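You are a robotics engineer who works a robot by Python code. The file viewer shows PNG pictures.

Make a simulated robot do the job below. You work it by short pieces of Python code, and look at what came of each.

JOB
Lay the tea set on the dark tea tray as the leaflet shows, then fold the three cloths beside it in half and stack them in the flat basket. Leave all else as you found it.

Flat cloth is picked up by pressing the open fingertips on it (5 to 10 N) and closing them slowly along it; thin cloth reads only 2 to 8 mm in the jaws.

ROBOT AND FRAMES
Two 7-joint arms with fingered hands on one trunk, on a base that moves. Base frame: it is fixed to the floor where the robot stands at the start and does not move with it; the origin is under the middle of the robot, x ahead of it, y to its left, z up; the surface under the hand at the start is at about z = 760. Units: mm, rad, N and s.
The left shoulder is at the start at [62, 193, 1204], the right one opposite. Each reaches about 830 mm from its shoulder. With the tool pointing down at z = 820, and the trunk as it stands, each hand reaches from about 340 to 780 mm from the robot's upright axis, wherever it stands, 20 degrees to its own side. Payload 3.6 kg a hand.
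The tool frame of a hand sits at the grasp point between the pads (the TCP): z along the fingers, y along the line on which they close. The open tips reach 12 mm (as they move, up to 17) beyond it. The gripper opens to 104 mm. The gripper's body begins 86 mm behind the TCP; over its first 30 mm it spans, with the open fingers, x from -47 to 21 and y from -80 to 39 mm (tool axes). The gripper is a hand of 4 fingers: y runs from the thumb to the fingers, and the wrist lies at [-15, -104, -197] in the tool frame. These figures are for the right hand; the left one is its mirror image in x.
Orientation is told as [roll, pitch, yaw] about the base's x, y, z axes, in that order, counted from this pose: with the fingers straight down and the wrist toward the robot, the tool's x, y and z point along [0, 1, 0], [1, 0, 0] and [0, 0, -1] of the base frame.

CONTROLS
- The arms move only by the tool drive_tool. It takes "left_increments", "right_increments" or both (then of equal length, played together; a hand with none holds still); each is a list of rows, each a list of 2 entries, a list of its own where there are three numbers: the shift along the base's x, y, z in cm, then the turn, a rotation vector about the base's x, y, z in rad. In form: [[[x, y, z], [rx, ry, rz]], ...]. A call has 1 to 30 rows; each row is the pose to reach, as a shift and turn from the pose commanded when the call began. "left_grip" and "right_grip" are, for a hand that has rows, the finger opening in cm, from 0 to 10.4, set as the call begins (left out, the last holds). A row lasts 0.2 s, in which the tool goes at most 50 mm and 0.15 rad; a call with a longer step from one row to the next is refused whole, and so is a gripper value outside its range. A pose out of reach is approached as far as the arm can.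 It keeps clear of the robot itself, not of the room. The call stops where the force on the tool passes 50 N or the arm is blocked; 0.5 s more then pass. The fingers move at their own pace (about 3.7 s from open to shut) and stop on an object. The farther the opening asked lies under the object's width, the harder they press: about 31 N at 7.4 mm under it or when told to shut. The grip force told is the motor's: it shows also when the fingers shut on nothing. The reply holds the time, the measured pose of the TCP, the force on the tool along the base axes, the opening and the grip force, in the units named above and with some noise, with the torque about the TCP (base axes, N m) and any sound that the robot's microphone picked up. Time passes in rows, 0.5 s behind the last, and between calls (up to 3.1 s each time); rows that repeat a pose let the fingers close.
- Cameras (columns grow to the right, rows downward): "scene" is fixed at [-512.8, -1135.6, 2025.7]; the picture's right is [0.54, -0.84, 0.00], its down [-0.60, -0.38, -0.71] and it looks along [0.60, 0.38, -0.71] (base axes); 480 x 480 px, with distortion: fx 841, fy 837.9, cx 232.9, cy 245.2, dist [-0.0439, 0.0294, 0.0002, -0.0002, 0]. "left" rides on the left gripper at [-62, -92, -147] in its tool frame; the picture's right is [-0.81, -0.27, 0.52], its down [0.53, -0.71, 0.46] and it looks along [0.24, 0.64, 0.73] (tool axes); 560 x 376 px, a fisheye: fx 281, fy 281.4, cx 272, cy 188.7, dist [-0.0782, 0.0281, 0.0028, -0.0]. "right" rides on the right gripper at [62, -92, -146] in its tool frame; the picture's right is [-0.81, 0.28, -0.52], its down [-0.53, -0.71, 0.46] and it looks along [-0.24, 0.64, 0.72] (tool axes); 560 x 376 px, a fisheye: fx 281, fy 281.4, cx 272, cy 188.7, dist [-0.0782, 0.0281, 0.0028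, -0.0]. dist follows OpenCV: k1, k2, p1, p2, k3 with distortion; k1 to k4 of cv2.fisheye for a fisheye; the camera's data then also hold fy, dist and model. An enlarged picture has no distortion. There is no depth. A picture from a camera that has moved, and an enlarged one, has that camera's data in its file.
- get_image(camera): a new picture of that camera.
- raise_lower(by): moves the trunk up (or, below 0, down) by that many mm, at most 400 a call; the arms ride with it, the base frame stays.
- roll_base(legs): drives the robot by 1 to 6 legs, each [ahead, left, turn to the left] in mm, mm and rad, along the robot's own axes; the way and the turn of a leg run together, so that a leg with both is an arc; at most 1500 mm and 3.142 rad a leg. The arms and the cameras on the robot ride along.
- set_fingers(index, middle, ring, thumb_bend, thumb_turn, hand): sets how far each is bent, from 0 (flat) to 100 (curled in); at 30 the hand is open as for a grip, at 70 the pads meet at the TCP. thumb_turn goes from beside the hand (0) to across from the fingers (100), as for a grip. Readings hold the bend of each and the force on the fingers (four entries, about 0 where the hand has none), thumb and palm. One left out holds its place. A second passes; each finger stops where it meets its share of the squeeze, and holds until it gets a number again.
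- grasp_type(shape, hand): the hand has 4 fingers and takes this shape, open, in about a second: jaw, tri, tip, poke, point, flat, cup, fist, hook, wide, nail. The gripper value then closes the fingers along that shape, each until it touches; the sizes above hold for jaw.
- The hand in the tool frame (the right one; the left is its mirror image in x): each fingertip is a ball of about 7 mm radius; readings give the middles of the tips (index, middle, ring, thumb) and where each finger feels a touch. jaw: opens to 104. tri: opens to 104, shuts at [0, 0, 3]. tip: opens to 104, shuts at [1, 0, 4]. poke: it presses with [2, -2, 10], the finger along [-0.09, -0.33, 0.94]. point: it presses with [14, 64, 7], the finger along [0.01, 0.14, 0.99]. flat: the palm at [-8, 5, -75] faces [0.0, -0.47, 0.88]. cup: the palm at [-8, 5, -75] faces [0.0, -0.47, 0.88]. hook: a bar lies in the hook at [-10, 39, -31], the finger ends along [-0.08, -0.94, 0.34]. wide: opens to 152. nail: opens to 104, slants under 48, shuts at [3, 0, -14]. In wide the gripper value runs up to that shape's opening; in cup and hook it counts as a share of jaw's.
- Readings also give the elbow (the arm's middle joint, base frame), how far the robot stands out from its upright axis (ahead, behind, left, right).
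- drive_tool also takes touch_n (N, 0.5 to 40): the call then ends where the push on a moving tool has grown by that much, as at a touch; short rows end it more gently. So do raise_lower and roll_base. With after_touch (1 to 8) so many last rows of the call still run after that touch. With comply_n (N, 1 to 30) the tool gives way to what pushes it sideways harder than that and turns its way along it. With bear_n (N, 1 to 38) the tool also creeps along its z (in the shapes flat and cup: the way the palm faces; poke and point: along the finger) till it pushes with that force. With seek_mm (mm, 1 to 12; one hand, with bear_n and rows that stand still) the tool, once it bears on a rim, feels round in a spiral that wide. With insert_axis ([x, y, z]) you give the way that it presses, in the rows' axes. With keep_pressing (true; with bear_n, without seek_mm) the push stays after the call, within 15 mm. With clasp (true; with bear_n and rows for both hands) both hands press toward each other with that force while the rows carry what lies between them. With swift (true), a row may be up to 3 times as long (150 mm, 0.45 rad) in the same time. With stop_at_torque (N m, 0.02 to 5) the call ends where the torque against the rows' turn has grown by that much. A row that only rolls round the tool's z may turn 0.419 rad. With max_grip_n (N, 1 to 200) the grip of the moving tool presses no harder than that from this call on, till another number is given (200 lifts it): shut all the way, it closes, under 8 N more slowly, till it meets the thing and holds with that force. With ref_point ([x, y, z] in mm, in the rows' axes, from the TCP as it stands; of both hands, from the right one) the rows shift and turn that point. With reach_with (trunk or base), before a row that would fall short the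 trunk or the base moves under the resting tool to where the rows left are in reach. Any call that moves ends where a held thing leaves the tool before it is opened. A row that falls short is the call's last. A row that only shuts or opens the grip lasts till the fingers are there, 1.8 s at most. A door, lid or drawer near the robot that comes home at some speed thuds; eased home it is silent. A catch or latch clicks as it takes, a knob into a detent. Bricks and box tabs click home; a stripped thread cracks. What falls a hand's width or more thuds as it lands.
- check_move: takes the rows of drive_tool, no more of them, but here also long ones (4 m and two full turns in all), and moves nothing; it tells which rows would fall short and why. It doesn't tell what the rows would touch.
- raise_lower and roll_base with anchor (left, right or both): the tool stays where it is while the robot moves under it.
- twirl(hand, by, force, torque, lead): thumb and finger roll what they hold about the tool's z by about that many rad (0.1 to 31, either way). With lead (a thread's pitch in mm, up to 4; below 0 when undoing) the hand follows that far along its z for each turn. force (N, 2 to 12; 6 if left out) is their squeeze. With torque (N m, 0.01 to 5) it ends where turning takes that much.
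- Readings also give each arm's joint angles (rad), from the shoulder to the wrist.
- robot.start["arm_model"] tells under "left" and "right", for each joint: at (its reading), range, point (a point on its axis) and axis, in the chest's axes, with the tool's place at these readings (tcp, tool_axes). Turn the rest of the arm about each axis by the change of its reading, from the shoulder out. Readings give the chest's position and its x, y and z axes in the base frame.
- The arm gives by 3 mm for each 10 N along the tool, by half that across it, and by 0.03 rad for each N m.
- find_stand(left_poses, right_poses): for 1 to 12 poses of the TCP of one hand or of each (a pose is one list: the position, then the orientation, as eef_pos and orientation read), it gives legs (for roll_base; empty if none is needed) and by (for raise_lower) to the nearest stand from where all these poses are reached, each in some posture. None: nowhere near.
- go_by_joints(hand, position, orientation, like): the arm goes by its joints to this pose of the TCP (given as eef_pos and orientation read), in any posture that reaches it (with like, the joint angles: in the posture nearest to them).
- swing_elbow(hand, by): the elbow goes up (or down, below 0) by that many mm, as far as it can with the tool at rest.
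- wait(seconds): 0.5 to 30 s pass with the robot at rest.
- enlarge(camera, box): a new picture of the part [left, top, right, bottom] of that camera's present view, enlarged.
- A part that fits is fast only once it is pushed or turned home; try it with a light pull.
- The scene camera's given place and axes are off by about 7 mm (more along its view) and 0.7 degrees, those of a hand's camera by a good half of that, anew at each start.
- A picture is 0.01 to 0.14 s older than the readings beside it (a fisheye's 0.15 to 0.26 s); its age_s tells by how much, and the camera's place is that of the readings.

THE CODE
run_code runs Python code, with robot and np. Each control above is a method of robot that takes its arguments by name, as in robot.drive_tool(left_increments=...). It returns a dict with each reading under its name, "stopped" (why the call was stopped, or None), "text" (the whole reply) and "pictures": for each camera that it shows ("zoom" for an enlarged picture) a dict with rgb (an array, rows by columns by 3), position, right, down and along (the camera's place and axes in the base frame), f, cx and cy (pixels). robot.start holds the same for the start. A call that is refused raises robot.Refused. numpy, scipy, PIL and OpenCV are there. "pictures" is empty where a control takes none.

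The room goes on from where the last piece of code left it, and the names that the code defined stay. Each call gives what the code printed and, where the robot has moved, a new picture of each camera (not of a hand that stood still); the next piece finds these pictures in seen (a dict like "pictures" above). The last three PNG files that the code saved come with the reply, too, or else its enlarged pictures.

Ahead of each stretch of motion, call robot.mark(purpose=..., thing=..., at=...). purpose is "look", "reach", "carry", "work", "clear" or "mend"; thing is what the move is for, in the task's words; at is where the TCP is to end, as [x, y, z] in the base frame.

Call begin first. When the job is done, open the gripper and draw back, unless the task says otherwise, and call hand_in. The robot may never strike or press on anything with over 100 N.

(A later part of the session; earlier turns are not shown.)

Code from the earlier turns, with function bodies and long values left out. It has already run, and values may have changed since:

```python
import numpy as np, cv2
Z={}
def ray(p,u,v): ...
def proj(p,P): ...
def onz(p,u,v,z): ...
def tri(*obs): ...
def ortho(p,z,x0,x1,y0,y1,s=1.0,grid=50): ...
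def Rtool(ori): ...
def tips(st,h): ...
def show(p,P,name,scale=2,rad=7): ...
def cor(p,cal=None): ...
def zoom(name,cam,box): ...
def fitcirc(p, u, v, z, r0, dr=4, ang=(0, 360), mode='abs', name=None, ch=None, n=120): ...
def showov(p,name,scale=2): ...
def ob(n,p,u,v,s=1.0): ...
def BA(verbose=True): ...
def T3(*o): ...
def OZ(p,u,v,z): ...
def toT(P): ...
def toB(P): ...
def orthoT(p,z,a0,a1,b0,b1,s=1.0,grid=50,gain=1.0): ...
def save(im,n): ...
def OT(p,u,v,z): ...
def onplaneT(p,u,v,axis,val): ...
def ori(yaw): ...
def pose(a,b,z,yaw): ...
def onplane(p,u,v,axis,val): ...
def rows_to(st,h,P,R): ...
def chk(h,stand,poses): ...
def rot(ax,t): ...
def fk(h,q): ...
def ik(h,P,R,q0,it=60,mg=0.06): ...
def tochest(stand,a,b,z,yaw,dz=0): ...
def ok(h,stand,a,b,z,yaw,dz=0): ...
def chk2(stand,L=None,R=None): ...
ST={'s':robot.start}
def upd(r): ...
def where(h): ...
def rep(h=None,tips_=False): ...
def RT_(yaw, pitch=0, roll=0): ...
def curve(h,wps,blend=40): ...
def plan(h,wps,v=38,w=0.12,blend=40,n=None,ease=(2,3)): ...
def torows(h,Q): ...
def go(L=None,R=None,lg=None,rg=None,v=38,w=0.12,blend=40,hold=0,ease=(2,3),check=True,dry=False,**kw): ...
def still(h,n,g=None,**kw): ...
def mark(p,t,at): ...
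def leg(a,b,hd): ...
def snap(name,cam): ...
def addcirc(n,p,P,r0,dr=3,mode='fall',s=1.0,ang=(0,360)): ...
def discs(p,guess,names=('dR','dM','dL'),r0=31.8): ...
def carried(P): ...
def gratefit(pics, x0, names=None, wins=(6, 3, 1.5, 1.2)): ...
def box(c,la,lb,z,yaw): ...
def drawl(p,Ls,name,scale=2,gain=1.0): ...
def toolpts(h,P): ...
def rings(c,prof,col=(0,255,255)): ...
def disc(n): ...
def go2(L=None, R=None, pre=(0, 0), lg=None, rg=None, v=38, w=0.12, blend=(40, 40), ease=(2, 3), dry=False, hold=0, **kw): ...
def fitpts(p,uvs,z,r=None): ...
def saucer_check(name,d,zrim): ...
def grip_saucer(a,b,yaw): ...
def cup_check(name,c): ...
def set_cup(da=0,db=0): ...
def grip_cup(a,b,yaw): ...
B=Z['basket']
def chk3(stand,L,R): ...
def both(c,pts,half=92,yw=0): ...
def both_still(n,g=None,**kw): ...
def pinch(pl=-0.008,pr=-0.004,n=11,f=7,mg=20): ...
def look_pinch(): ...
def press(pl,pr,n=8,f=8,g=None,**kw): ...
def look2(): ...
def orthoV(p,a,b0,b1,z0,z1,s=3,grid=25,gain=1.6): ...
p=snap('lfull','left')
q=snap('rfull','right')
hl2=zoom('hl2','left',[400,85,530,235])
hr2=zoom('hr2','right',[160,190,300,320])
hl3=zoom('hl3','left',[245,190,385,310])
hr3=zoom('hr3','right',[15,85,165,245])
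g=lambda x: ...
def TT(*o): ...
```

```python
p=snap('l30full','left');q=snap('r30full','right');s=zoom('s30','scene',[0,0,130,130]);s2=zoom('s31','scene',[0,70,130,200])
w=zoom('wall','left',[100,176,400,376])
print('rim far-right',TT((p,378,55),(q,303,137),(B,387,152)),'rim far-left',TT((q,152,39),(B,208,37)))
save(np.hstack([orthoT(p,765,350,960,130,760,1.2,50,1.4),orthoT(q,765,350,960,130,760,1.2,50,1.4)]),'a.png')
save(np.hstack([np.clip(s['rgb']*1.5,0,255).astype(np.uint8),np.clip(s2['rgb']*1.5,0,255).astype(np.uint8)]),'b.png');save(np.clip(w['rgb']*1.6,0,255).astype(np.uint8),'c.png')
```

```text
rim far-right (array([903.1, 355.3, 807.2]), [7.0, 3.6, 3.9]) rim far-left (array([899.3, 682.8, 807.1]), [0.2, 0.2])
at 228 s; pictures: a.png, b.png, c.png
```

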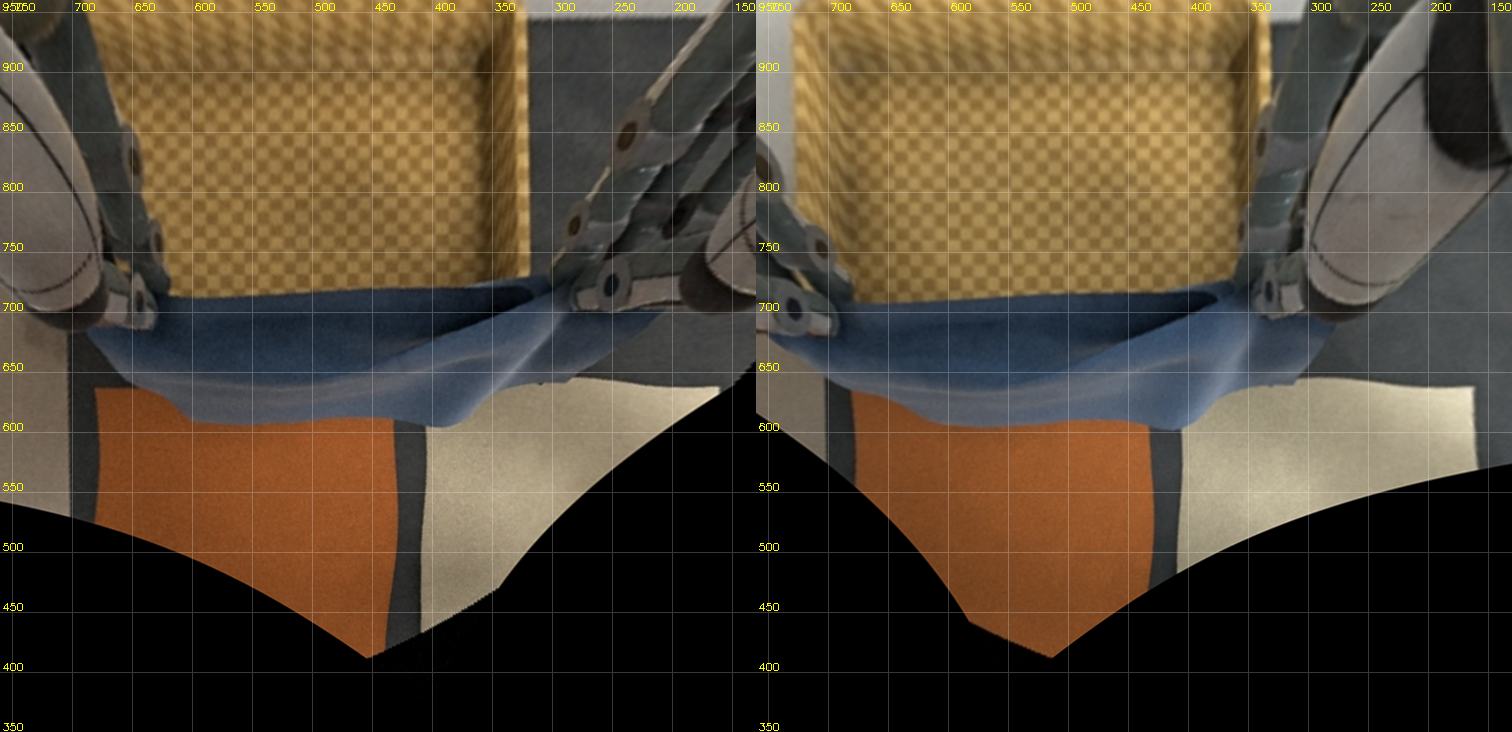

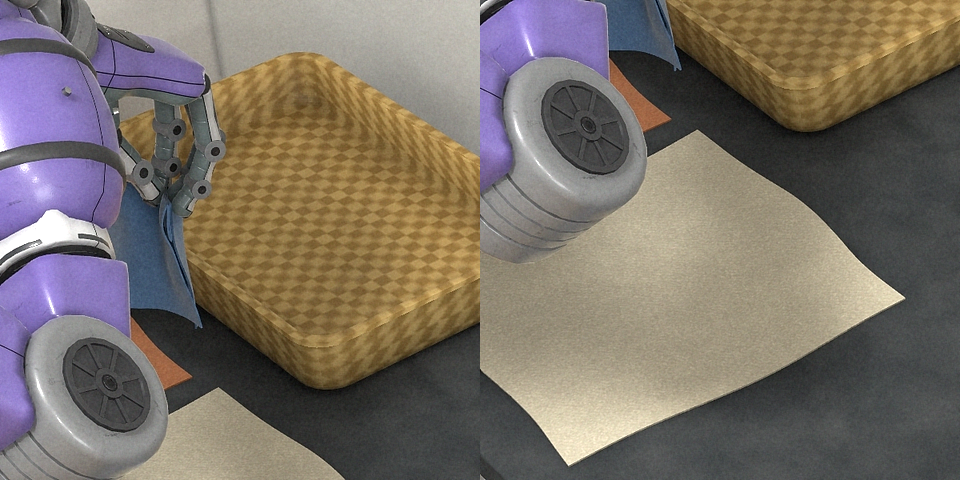

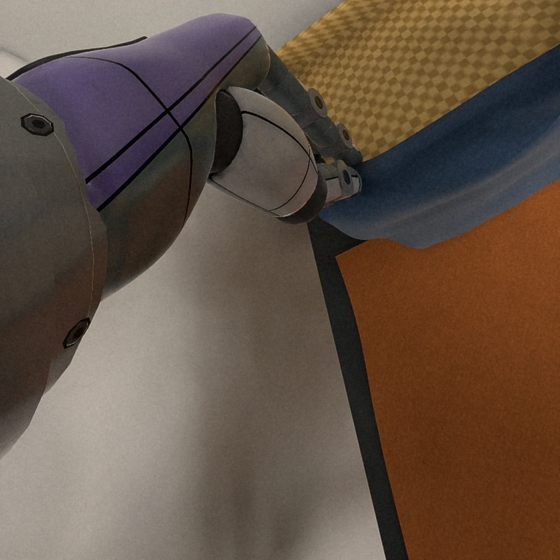

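```python
for u,v in((0,100),(35,129),(68,157)):
    o,d=ray(cor(p),u,v);o2,d2=ray(cor(s),214,40);A=np.stack([d[:2],-d2[:2]],1);t=np.linalg.solve(A,(o2-o)[:2]);print('wall corner',toT(o+t[0]*d))
def two(pts,bl,br,da=3,yaw=1): return [(a,bl,z,yaw) for a,z in pts],[(a+da,br,z,yaw) for a,z in pts]
Lw,Rw=two([(700,935),(726,880),(838,787)],612.5,432.5,da=1)
mark('carry','blue cloth',(839,432.5,787))
go2(L=Lw,R=Rw,blend=([35,25],[35,25]),v=17,ease=(2,3));rep(None,True)
p=snap('lfull','left');q=snap('rfull','right');s=zoom('s32','scene',[10,0,160,120])
save(np.hstack([orthoT(p,768,660,920,340,700,2,25,1.5),orthoT(q,768,660,920,340,700,2,25,1.5)]),'a.png');save(s['rgb'],'b.png')
```

```text
wall corner [ 949.   916.6 1208.1]
wall corner [ 953.9  925.9 1106.8]
wall corner [ 964.9  946.7 1006.3]
t 231.9 stop: None | base [142. 433.] -0.002 chest [ 183.7  430.7 1213.8] trunk [-436.0, 100.0]
  left [838.4 612.9 787.2] [0. 0. 1.] F [-0.3, -0.8, 0.1] M [0.05, -0.01, 0.04] w 0.0 g 30.8 ff [0.1, 0.1, 0.1, 0.0, 0.0, 0.0] elbow [ 450.6  671.6 1022. ]
   tips [[-6.9, 8.1, 6.0], [11.3, 5.2, 3.1], [28.2, -0.2, 0.8], [-2.0, -4.5, 2.1]] q [1.29, 0.201, -0.539, 0.785, 0.347, -0.902, 0.297]
  right [838.9 433.4 787.1] [0.3 0.  1.1] F [0.4, 0.7, 1.7] M [-0.03, 0.13, -0.02] w 1.2 g 30.8 ff [0.1, 0.0, 0.0, 0.1, 0.0, 0.0] elbow [ 479.4  326.4 1088. ]
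   tips [[7.3, 7.8, 5.0], [-11.6, 9.6, 1.6], [-26.7, 3.5, 0.1], [0.3, -0.9, -0.3]] q [1.546, -0.206, -0.969, 0.223, 0.443, -0.696, 0.606]
at 232 s; pictures: scene, right, left, a.png, b.png
```

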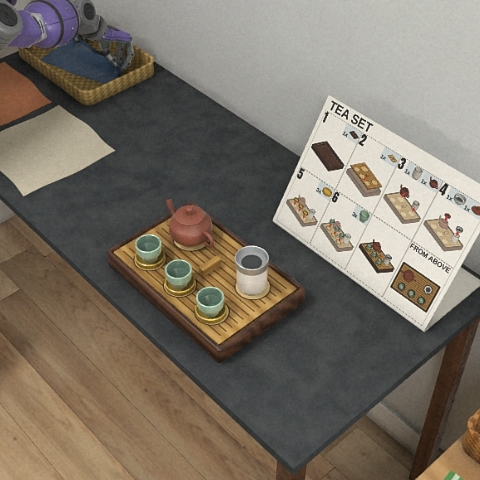

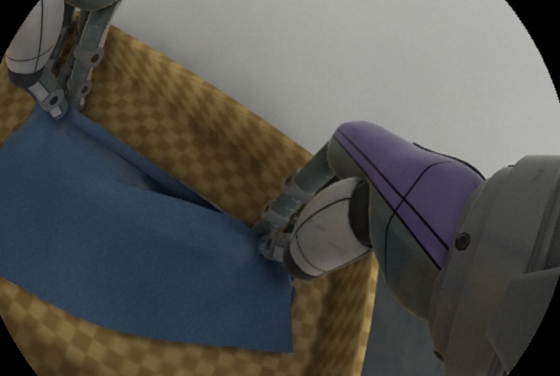

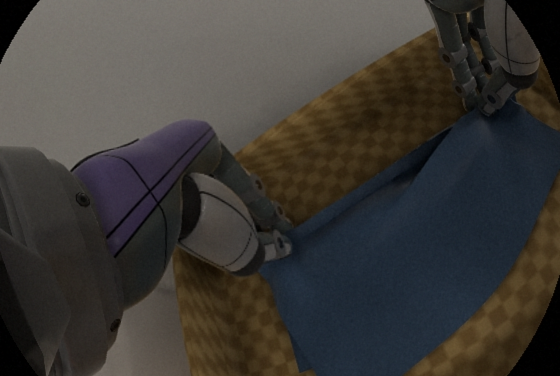

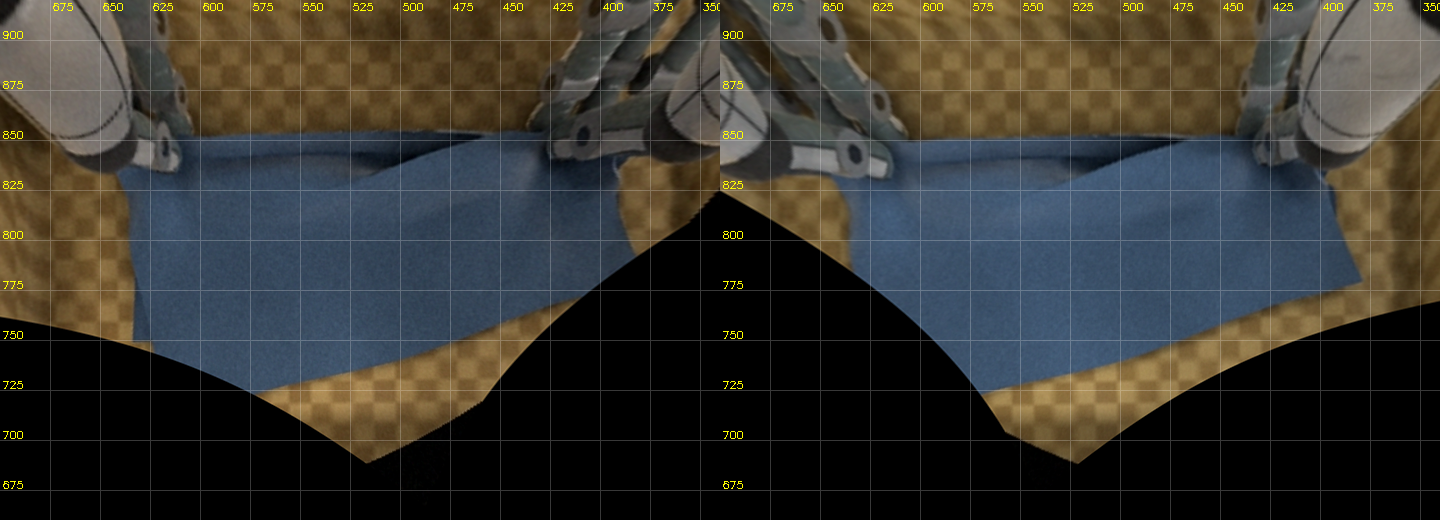

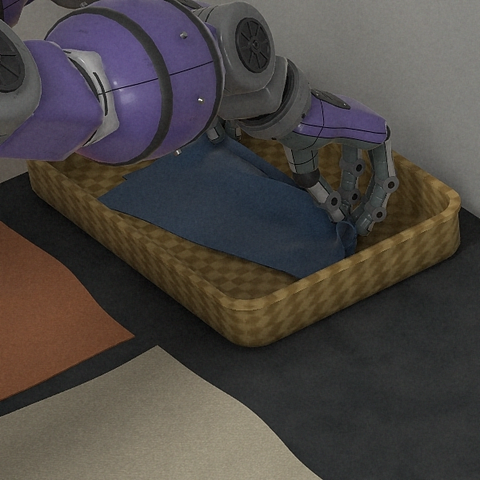

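```python
mark('clear','blue cloth',(790,432,860))
Lw,Rw=two([(836,830),(790,865)],612.5,432.5,da=1)
go2(L=Lw,R=Rw,pre=(5,5),blend=([20],[20]),v=16,lg=70,rg=70);rep(None,True)
def basket_view(z=768):
    p=snap('lfull','left');q=snap('rfull','right');s=zoom('sb','scene',[20,5,150,110])
    save(np.hstack([orthoT(p,z,660,920,340,700,2,25,1.6),orthoT(q,z,660,920,340,700,2,25,1.6)]),'a.png')
    save(np.clip(cv2.resize(s['rgb'],None,fx=2,fy=2,interpolation=cv2.INTER_CUBIC)*1.5,0,255).astype(np.uint8),'b.png')
basket_view()
```

```text
t 235.9 stop: None | base [142. 433.] -0.002 chest [ 183.6  430.3 1214.1] trunk [-436.0, 100.0]
  left [789.  613.  864.5] [ 0.1 -0.1  1.1] F [-0.4, 0.0, -0.1] M [0.0, -0.07, 0.01] w 69.3 g 0.1 ff [0.0, 0.1, 0.0, 0.1, 0.0, 0.1] elbow [416.7 718.1 999. ]
   tips [[-5.6, 42.6, 3.9], [10.9, 41.7, 4.9], [28.5, 42.1, 0.0], [-0.1, -42.7, 3.2]] q [1.155, 0.349, -0.501, 1.356, 0.349, -1.276, 0.41]
  right [790.6 431.7 864.6] [-0.2  0.   1. ] F [0.3, 0.5, 0.5] M [-0.07, 0.08, -0.04] w 69.3 g 0.1 ff [0.0, 0.1, 0.0, 0.0, 0.1, 0.0] elbow [ 484.6  208.4 1073. ]
   tips [[6.4, 41.7, 4.0], [-12.0, 41.8, 4.2], [-27.4, 42.3, 0.5], [0.0, -43.0, 3.6]] q [1.532, 0.187, -1.237, 1.152, 0.532, -1.187, 0.97]
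at 236 s; pictures: scene, right, left, a.png, b.png
```

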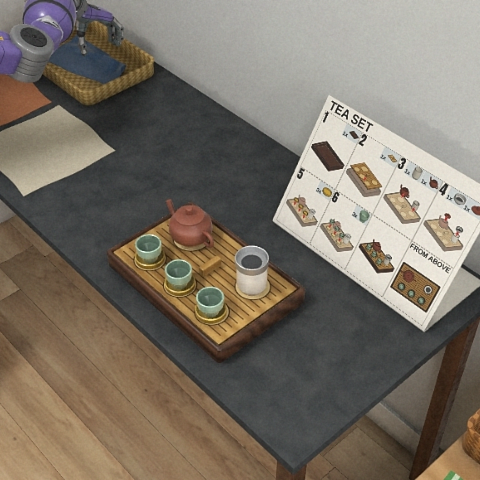

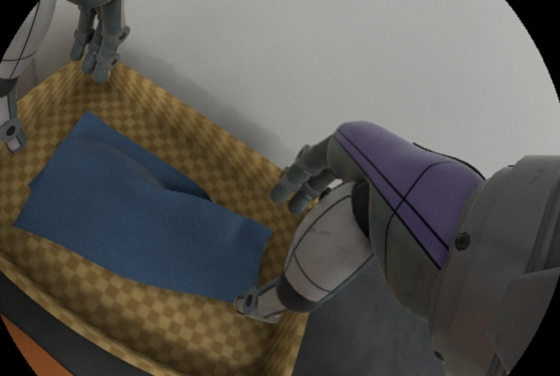

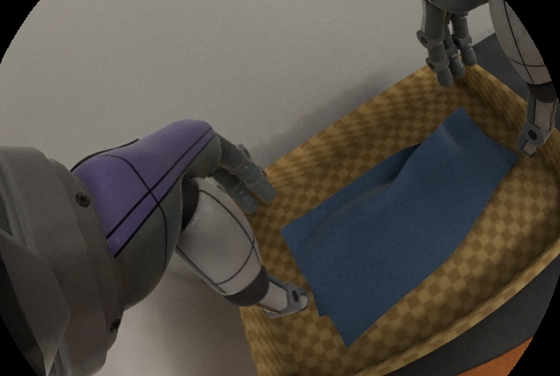

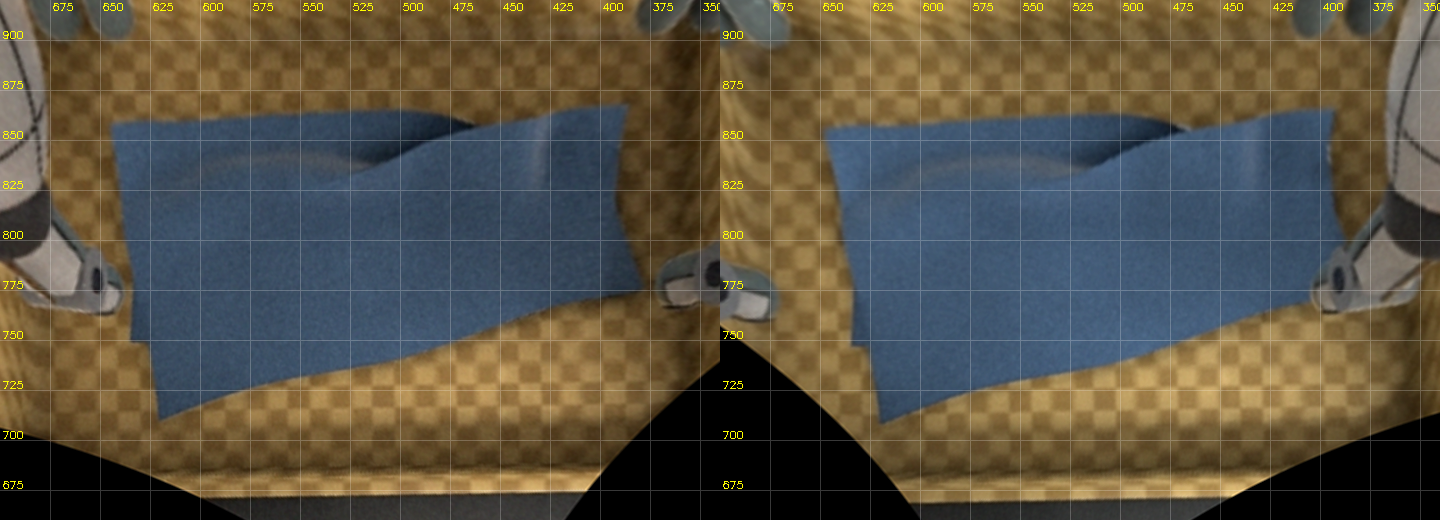

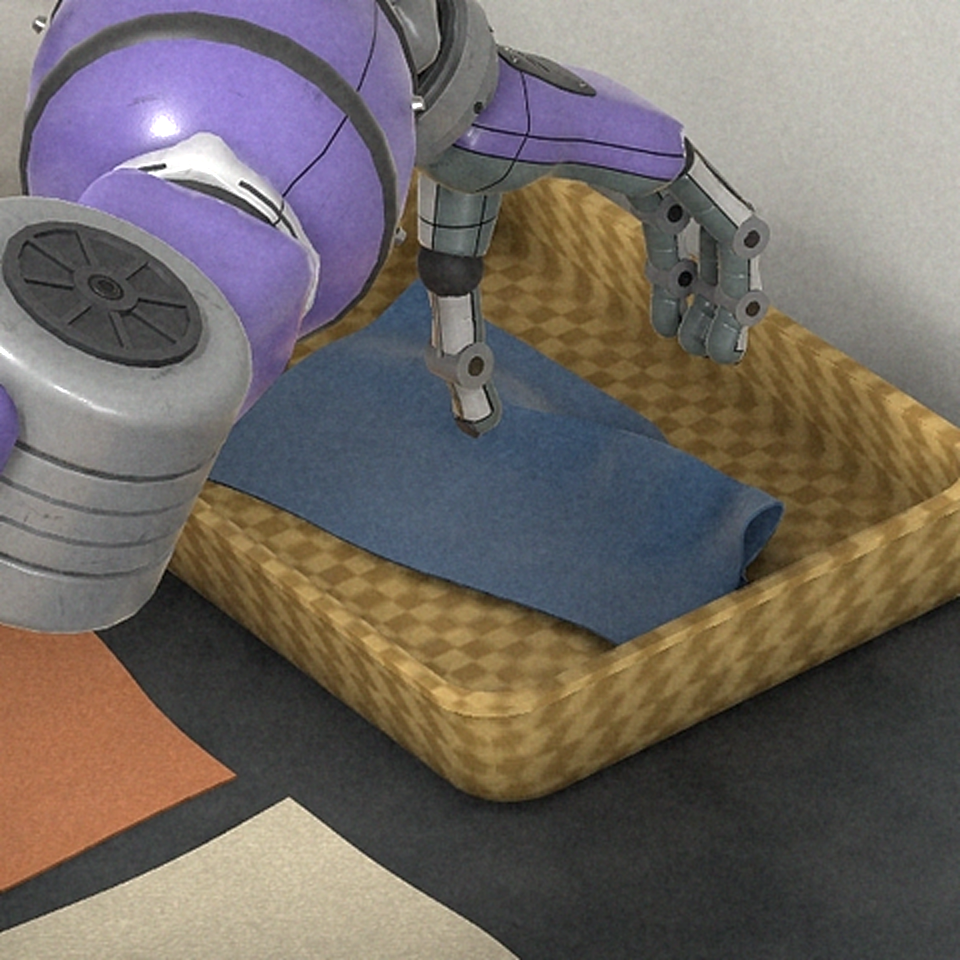

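```python
g=lambda x,k=1.9:np.clip(x['rgb']*k,0,255).astype(np.uint8)
a=zoom('e1','scene',[85,45,135,95]);save(cv2.resize(g(a),None,fx=2,fy=2,interpolation=cv2.INTER_CUBIC),'a.png')
b=zoom('e2','left',[380,90,530,240]);c=zoom('e3','right',[150,170,290,310]);d=zoom('e4','left',[270,200,410,350]);e=zoom('e5','right',[0,100,150,250])
save(np.vstack([np.hstack([g(d,2.4),g(b,2.4)]),np.hstack([g(e),g(c)])]),'b.png')
```

```text
at 236 s; pictures: a.png, b.png
```

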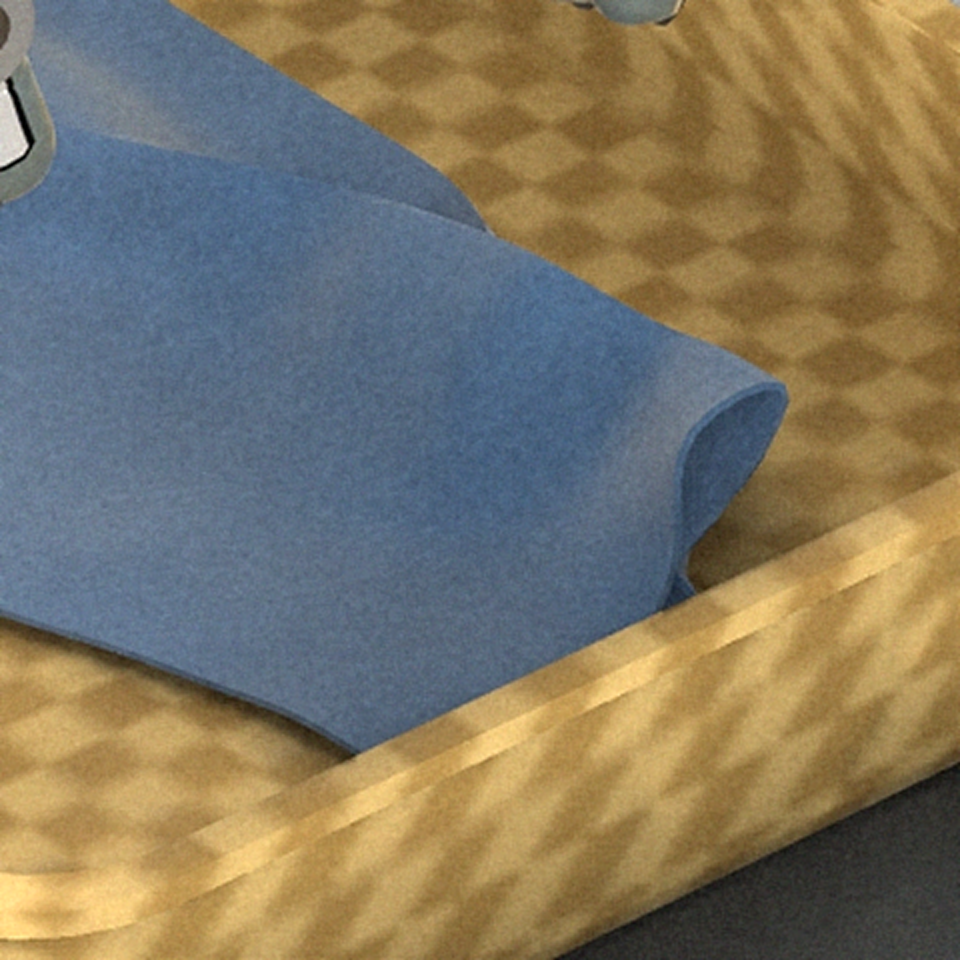

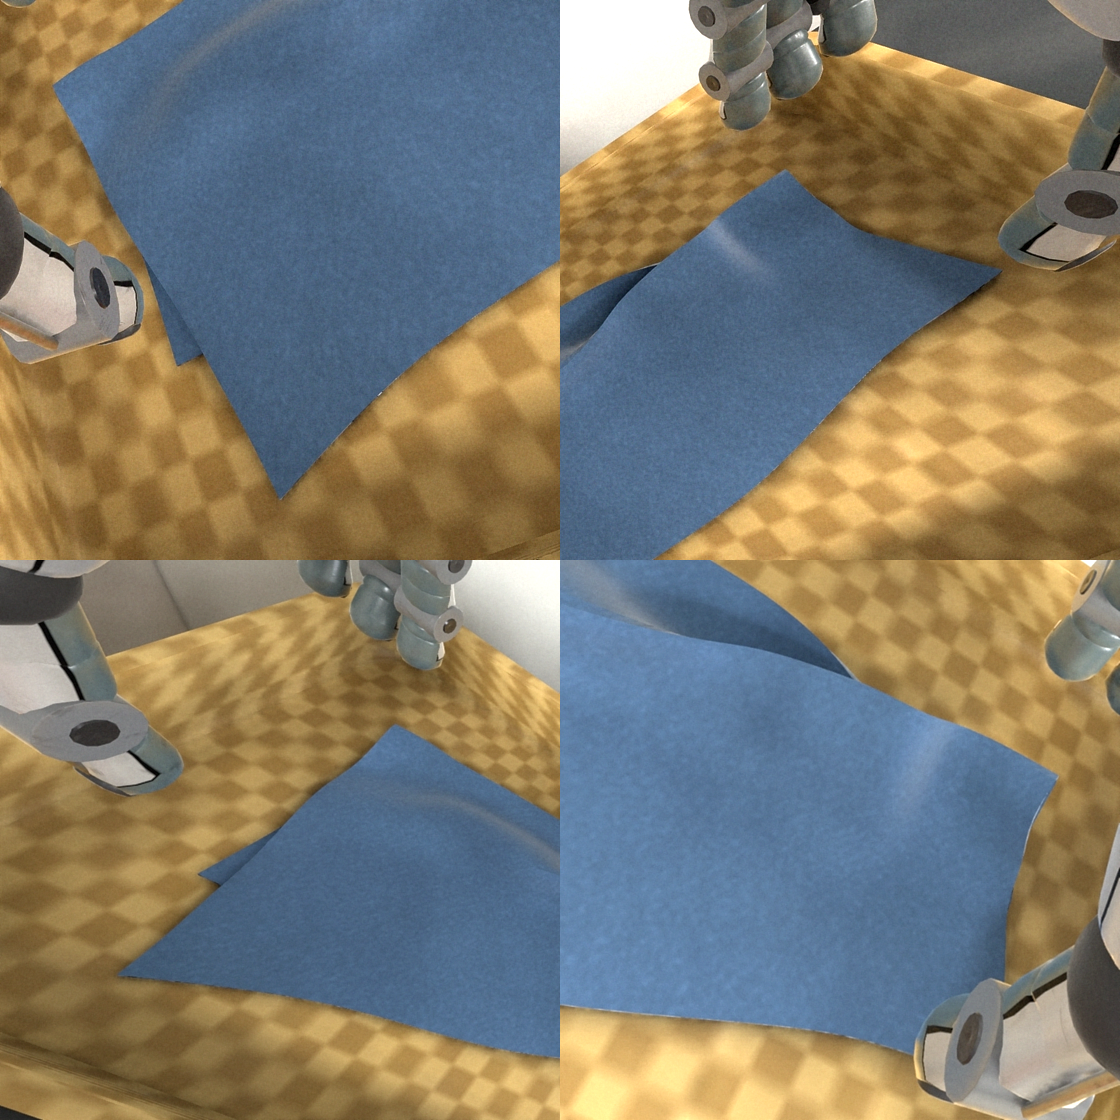

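```python
def tcp_for(pt,tip,yaw,pitch): return toT(toB(pt)-RT_(yaw,pitch)@np.array(tip,float))
TH=(0,-59.4,1.5)
t0=tcp_for([724,609,786],TH,1,-12);t1=tcp_for([724,609,768],TH,1,-12);print(t0,t1)
mark('mend','blue cloth',t1)
go(L=[(t0[0]+6,t0[1],835,1,-9),(*t0,1,-12)],lg=104,v=14,blend=20);rep('left',True)
go(L=[(*t1,1,-12)],v=4,ease=(1,1),touch_n=2.5);rep('left',True);print(toT(tips(ST['s'],'left')))
basket_view()
```

```text
[781.8 610.  799.8] [781.8 610.  781.8]
t 237.8 stop: None | base [142. 433.] -0.002 chest [ 183.9  430.4 1213.6] trunk [-436.0, 100.0]
  left [782.2 609.5 800. ] [  0.1 -11.6   0.7] F [-0.1, -0.3, -0.4] M [0.03, -0.04, 0.05] w 98.9 g 0.1 ff [0.0, 0.1, 0.0, 0.0, 0.0, 0.0] elbow [368.5 723.2 960. ]
   tips [[-5.9, 58.9, 2.8], [11.4, 59.7, 4.3], [28.5, 58.6, -0.7], [0.1, -59.7, 0.6]] q [0.949, 0.37, -0.525, 1.4, 0.159, -0.935, 0.529]
t 239.4 stop: stopped in row 6 (left hand): the force on the tool changed by as much as was asked; the commanded pose now lies on the row's line, as far along as the tool got | base [142. 433.] -0.002 chest [ 183.7  430.5 1213.6] trunk [-436.0, 100.0]
  left [781.8 609.  788.5] [ -0.3 -11.8   0.7] F [0.2, -0.1, 1.1] M [0.02, 0.04, 0.01] w 98.9 g 0.0 ff [0.0, 0.0, 0.1, 0.0, 0.0, 0.0] elbow [366.1 720.5 957. ]
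   tips [[-5.9, 58.9, 2.8], [11.4, 59.7, 4.3], [28.5, 58.6, -0.7], [0.1, -59.7, 0.6]] q [0.939, 0.361, -0.524, 1.37, 0.15, -0.894, 0.531]
[[840.1 603.8 797.8]
 [841.  621.1 796.4]
 [838.7 638.2 801. ]
 [723.5 608.3 775.7]]
at 239 s; pictures: scene, left, a.png, b.png
```

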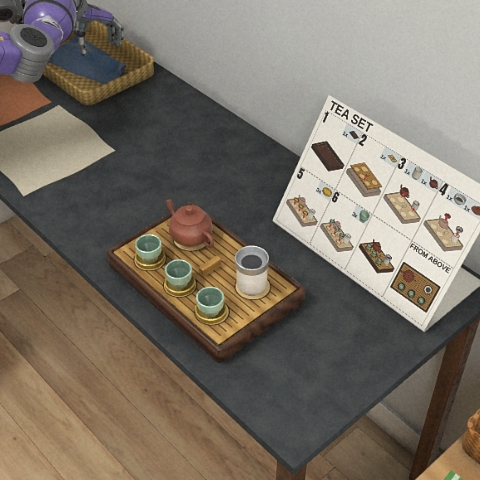

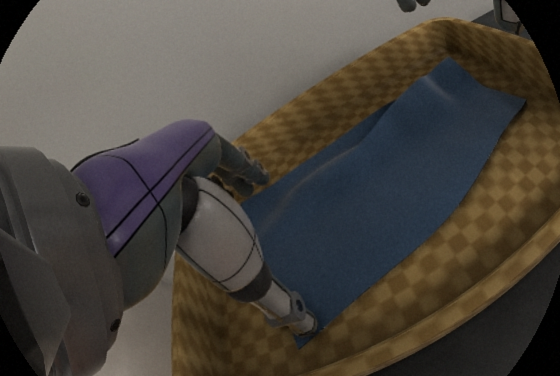

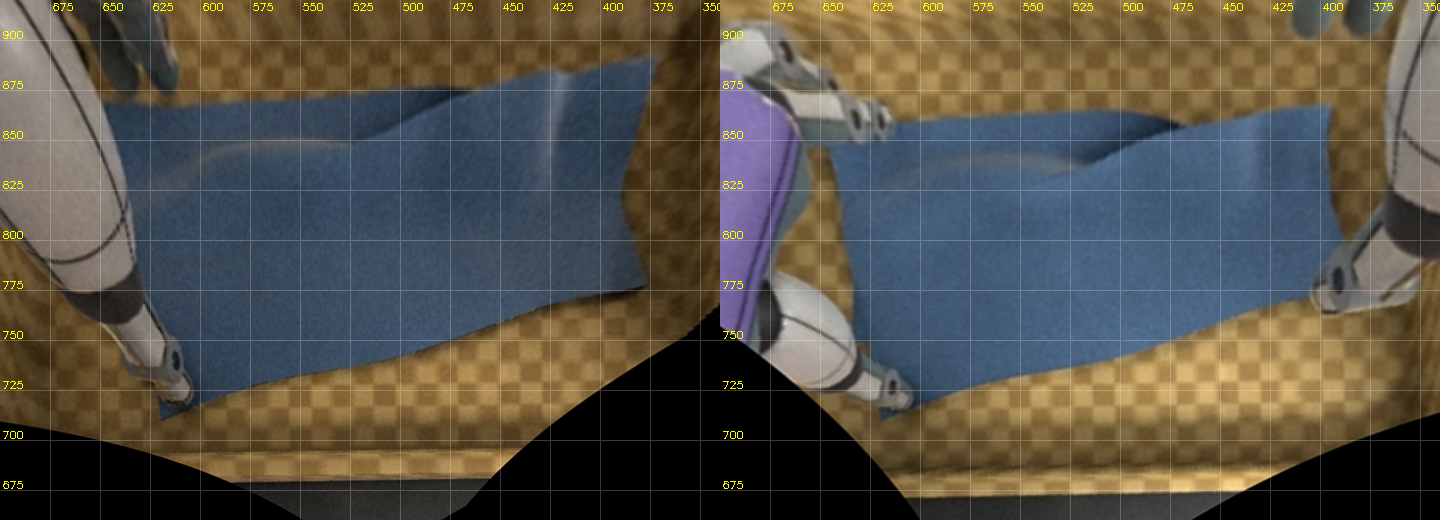

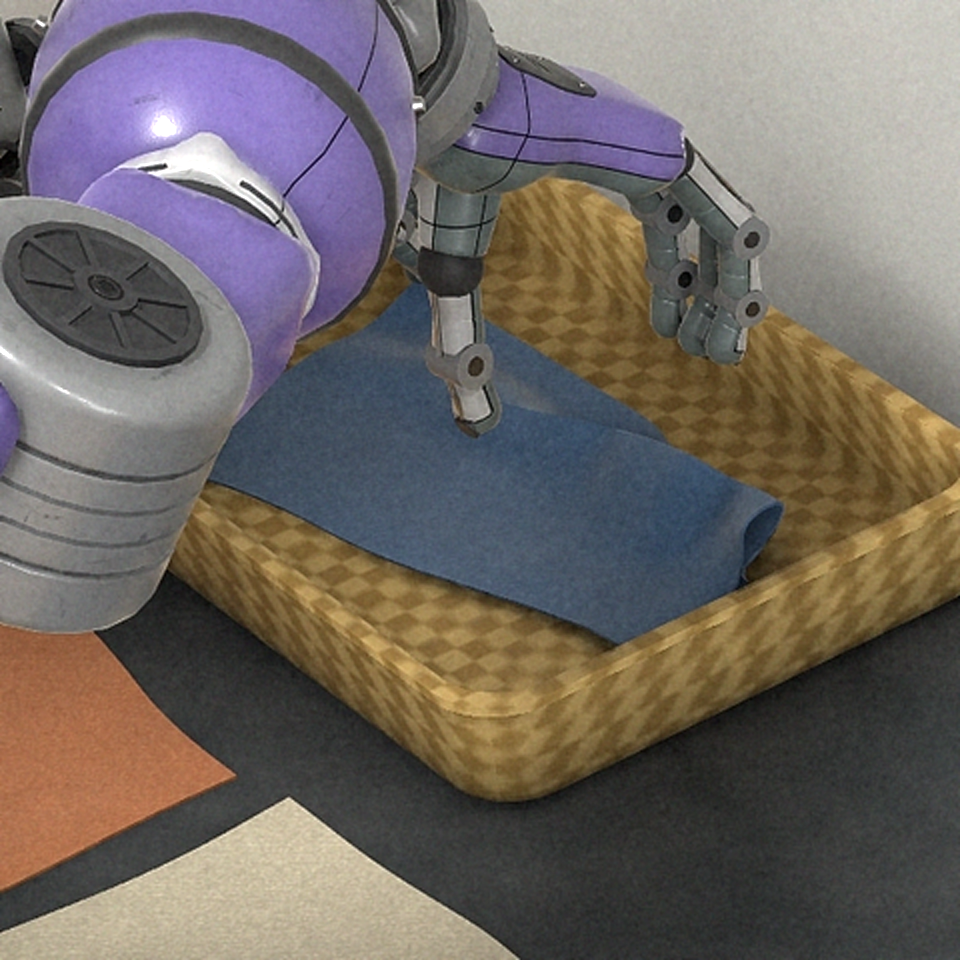

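```python
p,o=where('left')
mark('mend','blue cloth',(p[0]+25,p[1]+13,p[2]))
go(L=[(p[0]+25,p[1]+13,p[2],o[2],o[1])],v=3.5,ease=(3,1),bear_n=3);rep('left',True);print(toT(tips(ST['s'],'left')))
basket_view()
```

```text
t 241.9 stop: None | base [142. 433.] -0.002 chest [ 183.8  430.5 1213.5] trunk [-436.0, 100.0]
  left [807.1 622.8 788.4] [  0.1 -12.    1.1] F [0.0, -0.2, 0.5] M [0.02, 0.05, 0.02] w 94.8 g 0.1 ff [0.0, 0.0, 0.1, 0.0, 0.0, 0.1] elbow [386.4 714.8 969. ]
   tips [[-5.9, 58.9, 2.8], [11.4, 59.7, 4.3], [28.5, 58.6, -0.7], [0.3, -56.7, 1.9]] q [1.016, 0.342, -0.524, 1.23, 0.183, -0.834, 0.487]
[[865.4 618.  797.9]
 [866.2 635.4 796.6]
 [863.7 652.4 801.3]
 [752.  622.  774.8]]
at 242 s; pictures: scene, left, a.png, b.png
```

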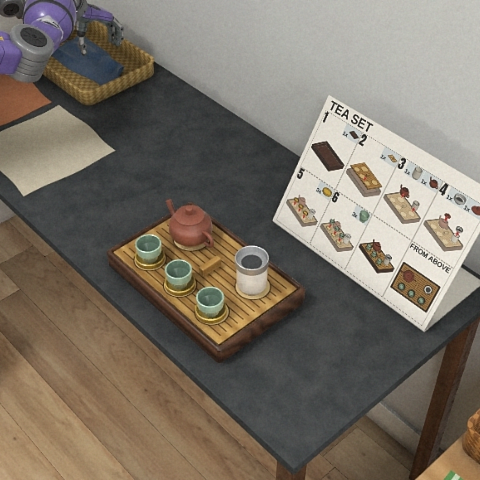

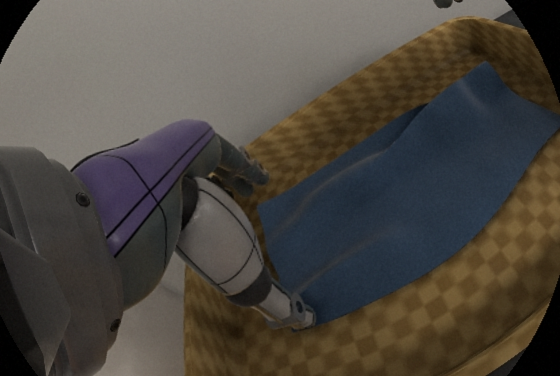

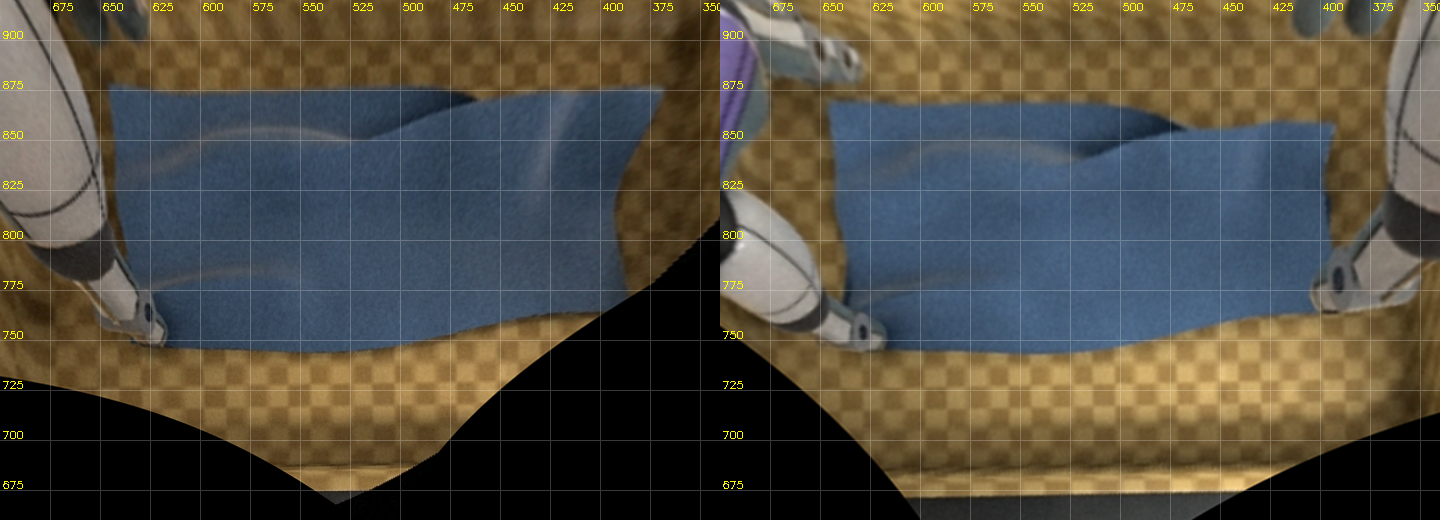

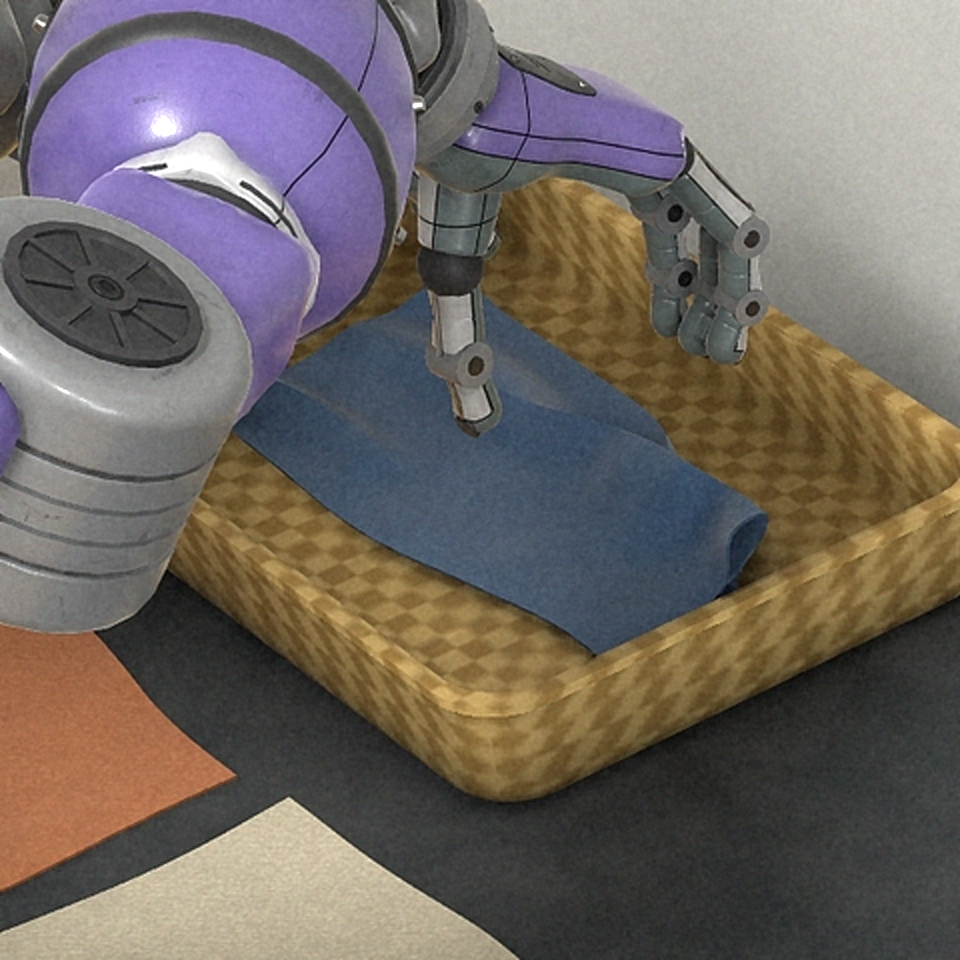

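```python
p,o=where('left')
mark('clear','blue cloth',(770,613,865))
go(L=[(p[0],p[1],815,1,-10),(775,613,865,1,0)],lg=70,v=18,blend=15);rep('left',True)
basket_view()
b=zoom('e2','left',[400,70,550,220]);c=zoom('e3','right',[150,170,290,310]);d=zoom('e4','left',[260,180,410,330]);e=zoom('e5','right',[0,90,150,240])
save(np.vstack([np.hstack([g(d,2.4),g(b,2.4)]),np.hstack([g(e),g(c)])]),'c.png')
```

```text
t 244.5 stop: None | base [142. 433.] -0.002 chest [ 183.9  430.4 1213.6] trunk [-436.0, 100.0]
  left [774.7 612.4 864.6] [-0.1 -0.3  0.9] F [-0.2, 0.3, 0.1] M [-0.04, -0.02, -0.01] w 72.8 g 0.0 ff [0.1, 0.1, 0.0, 0.0, 0.1, 0.0] elbow [406.9 726.8 992. ]
   tips [[-5.4, 42.2, 3.5], [11.0, 42.4, 4.1], [27.2, 42.1, -0.2], [0.4, -43.1, 3.7]] q [1.117, 0.38, -0.504, 1.442, 0.356, -1.3, 0.436]
at 244 s; pictures: scene, left, a.png, b.png, c.png
```

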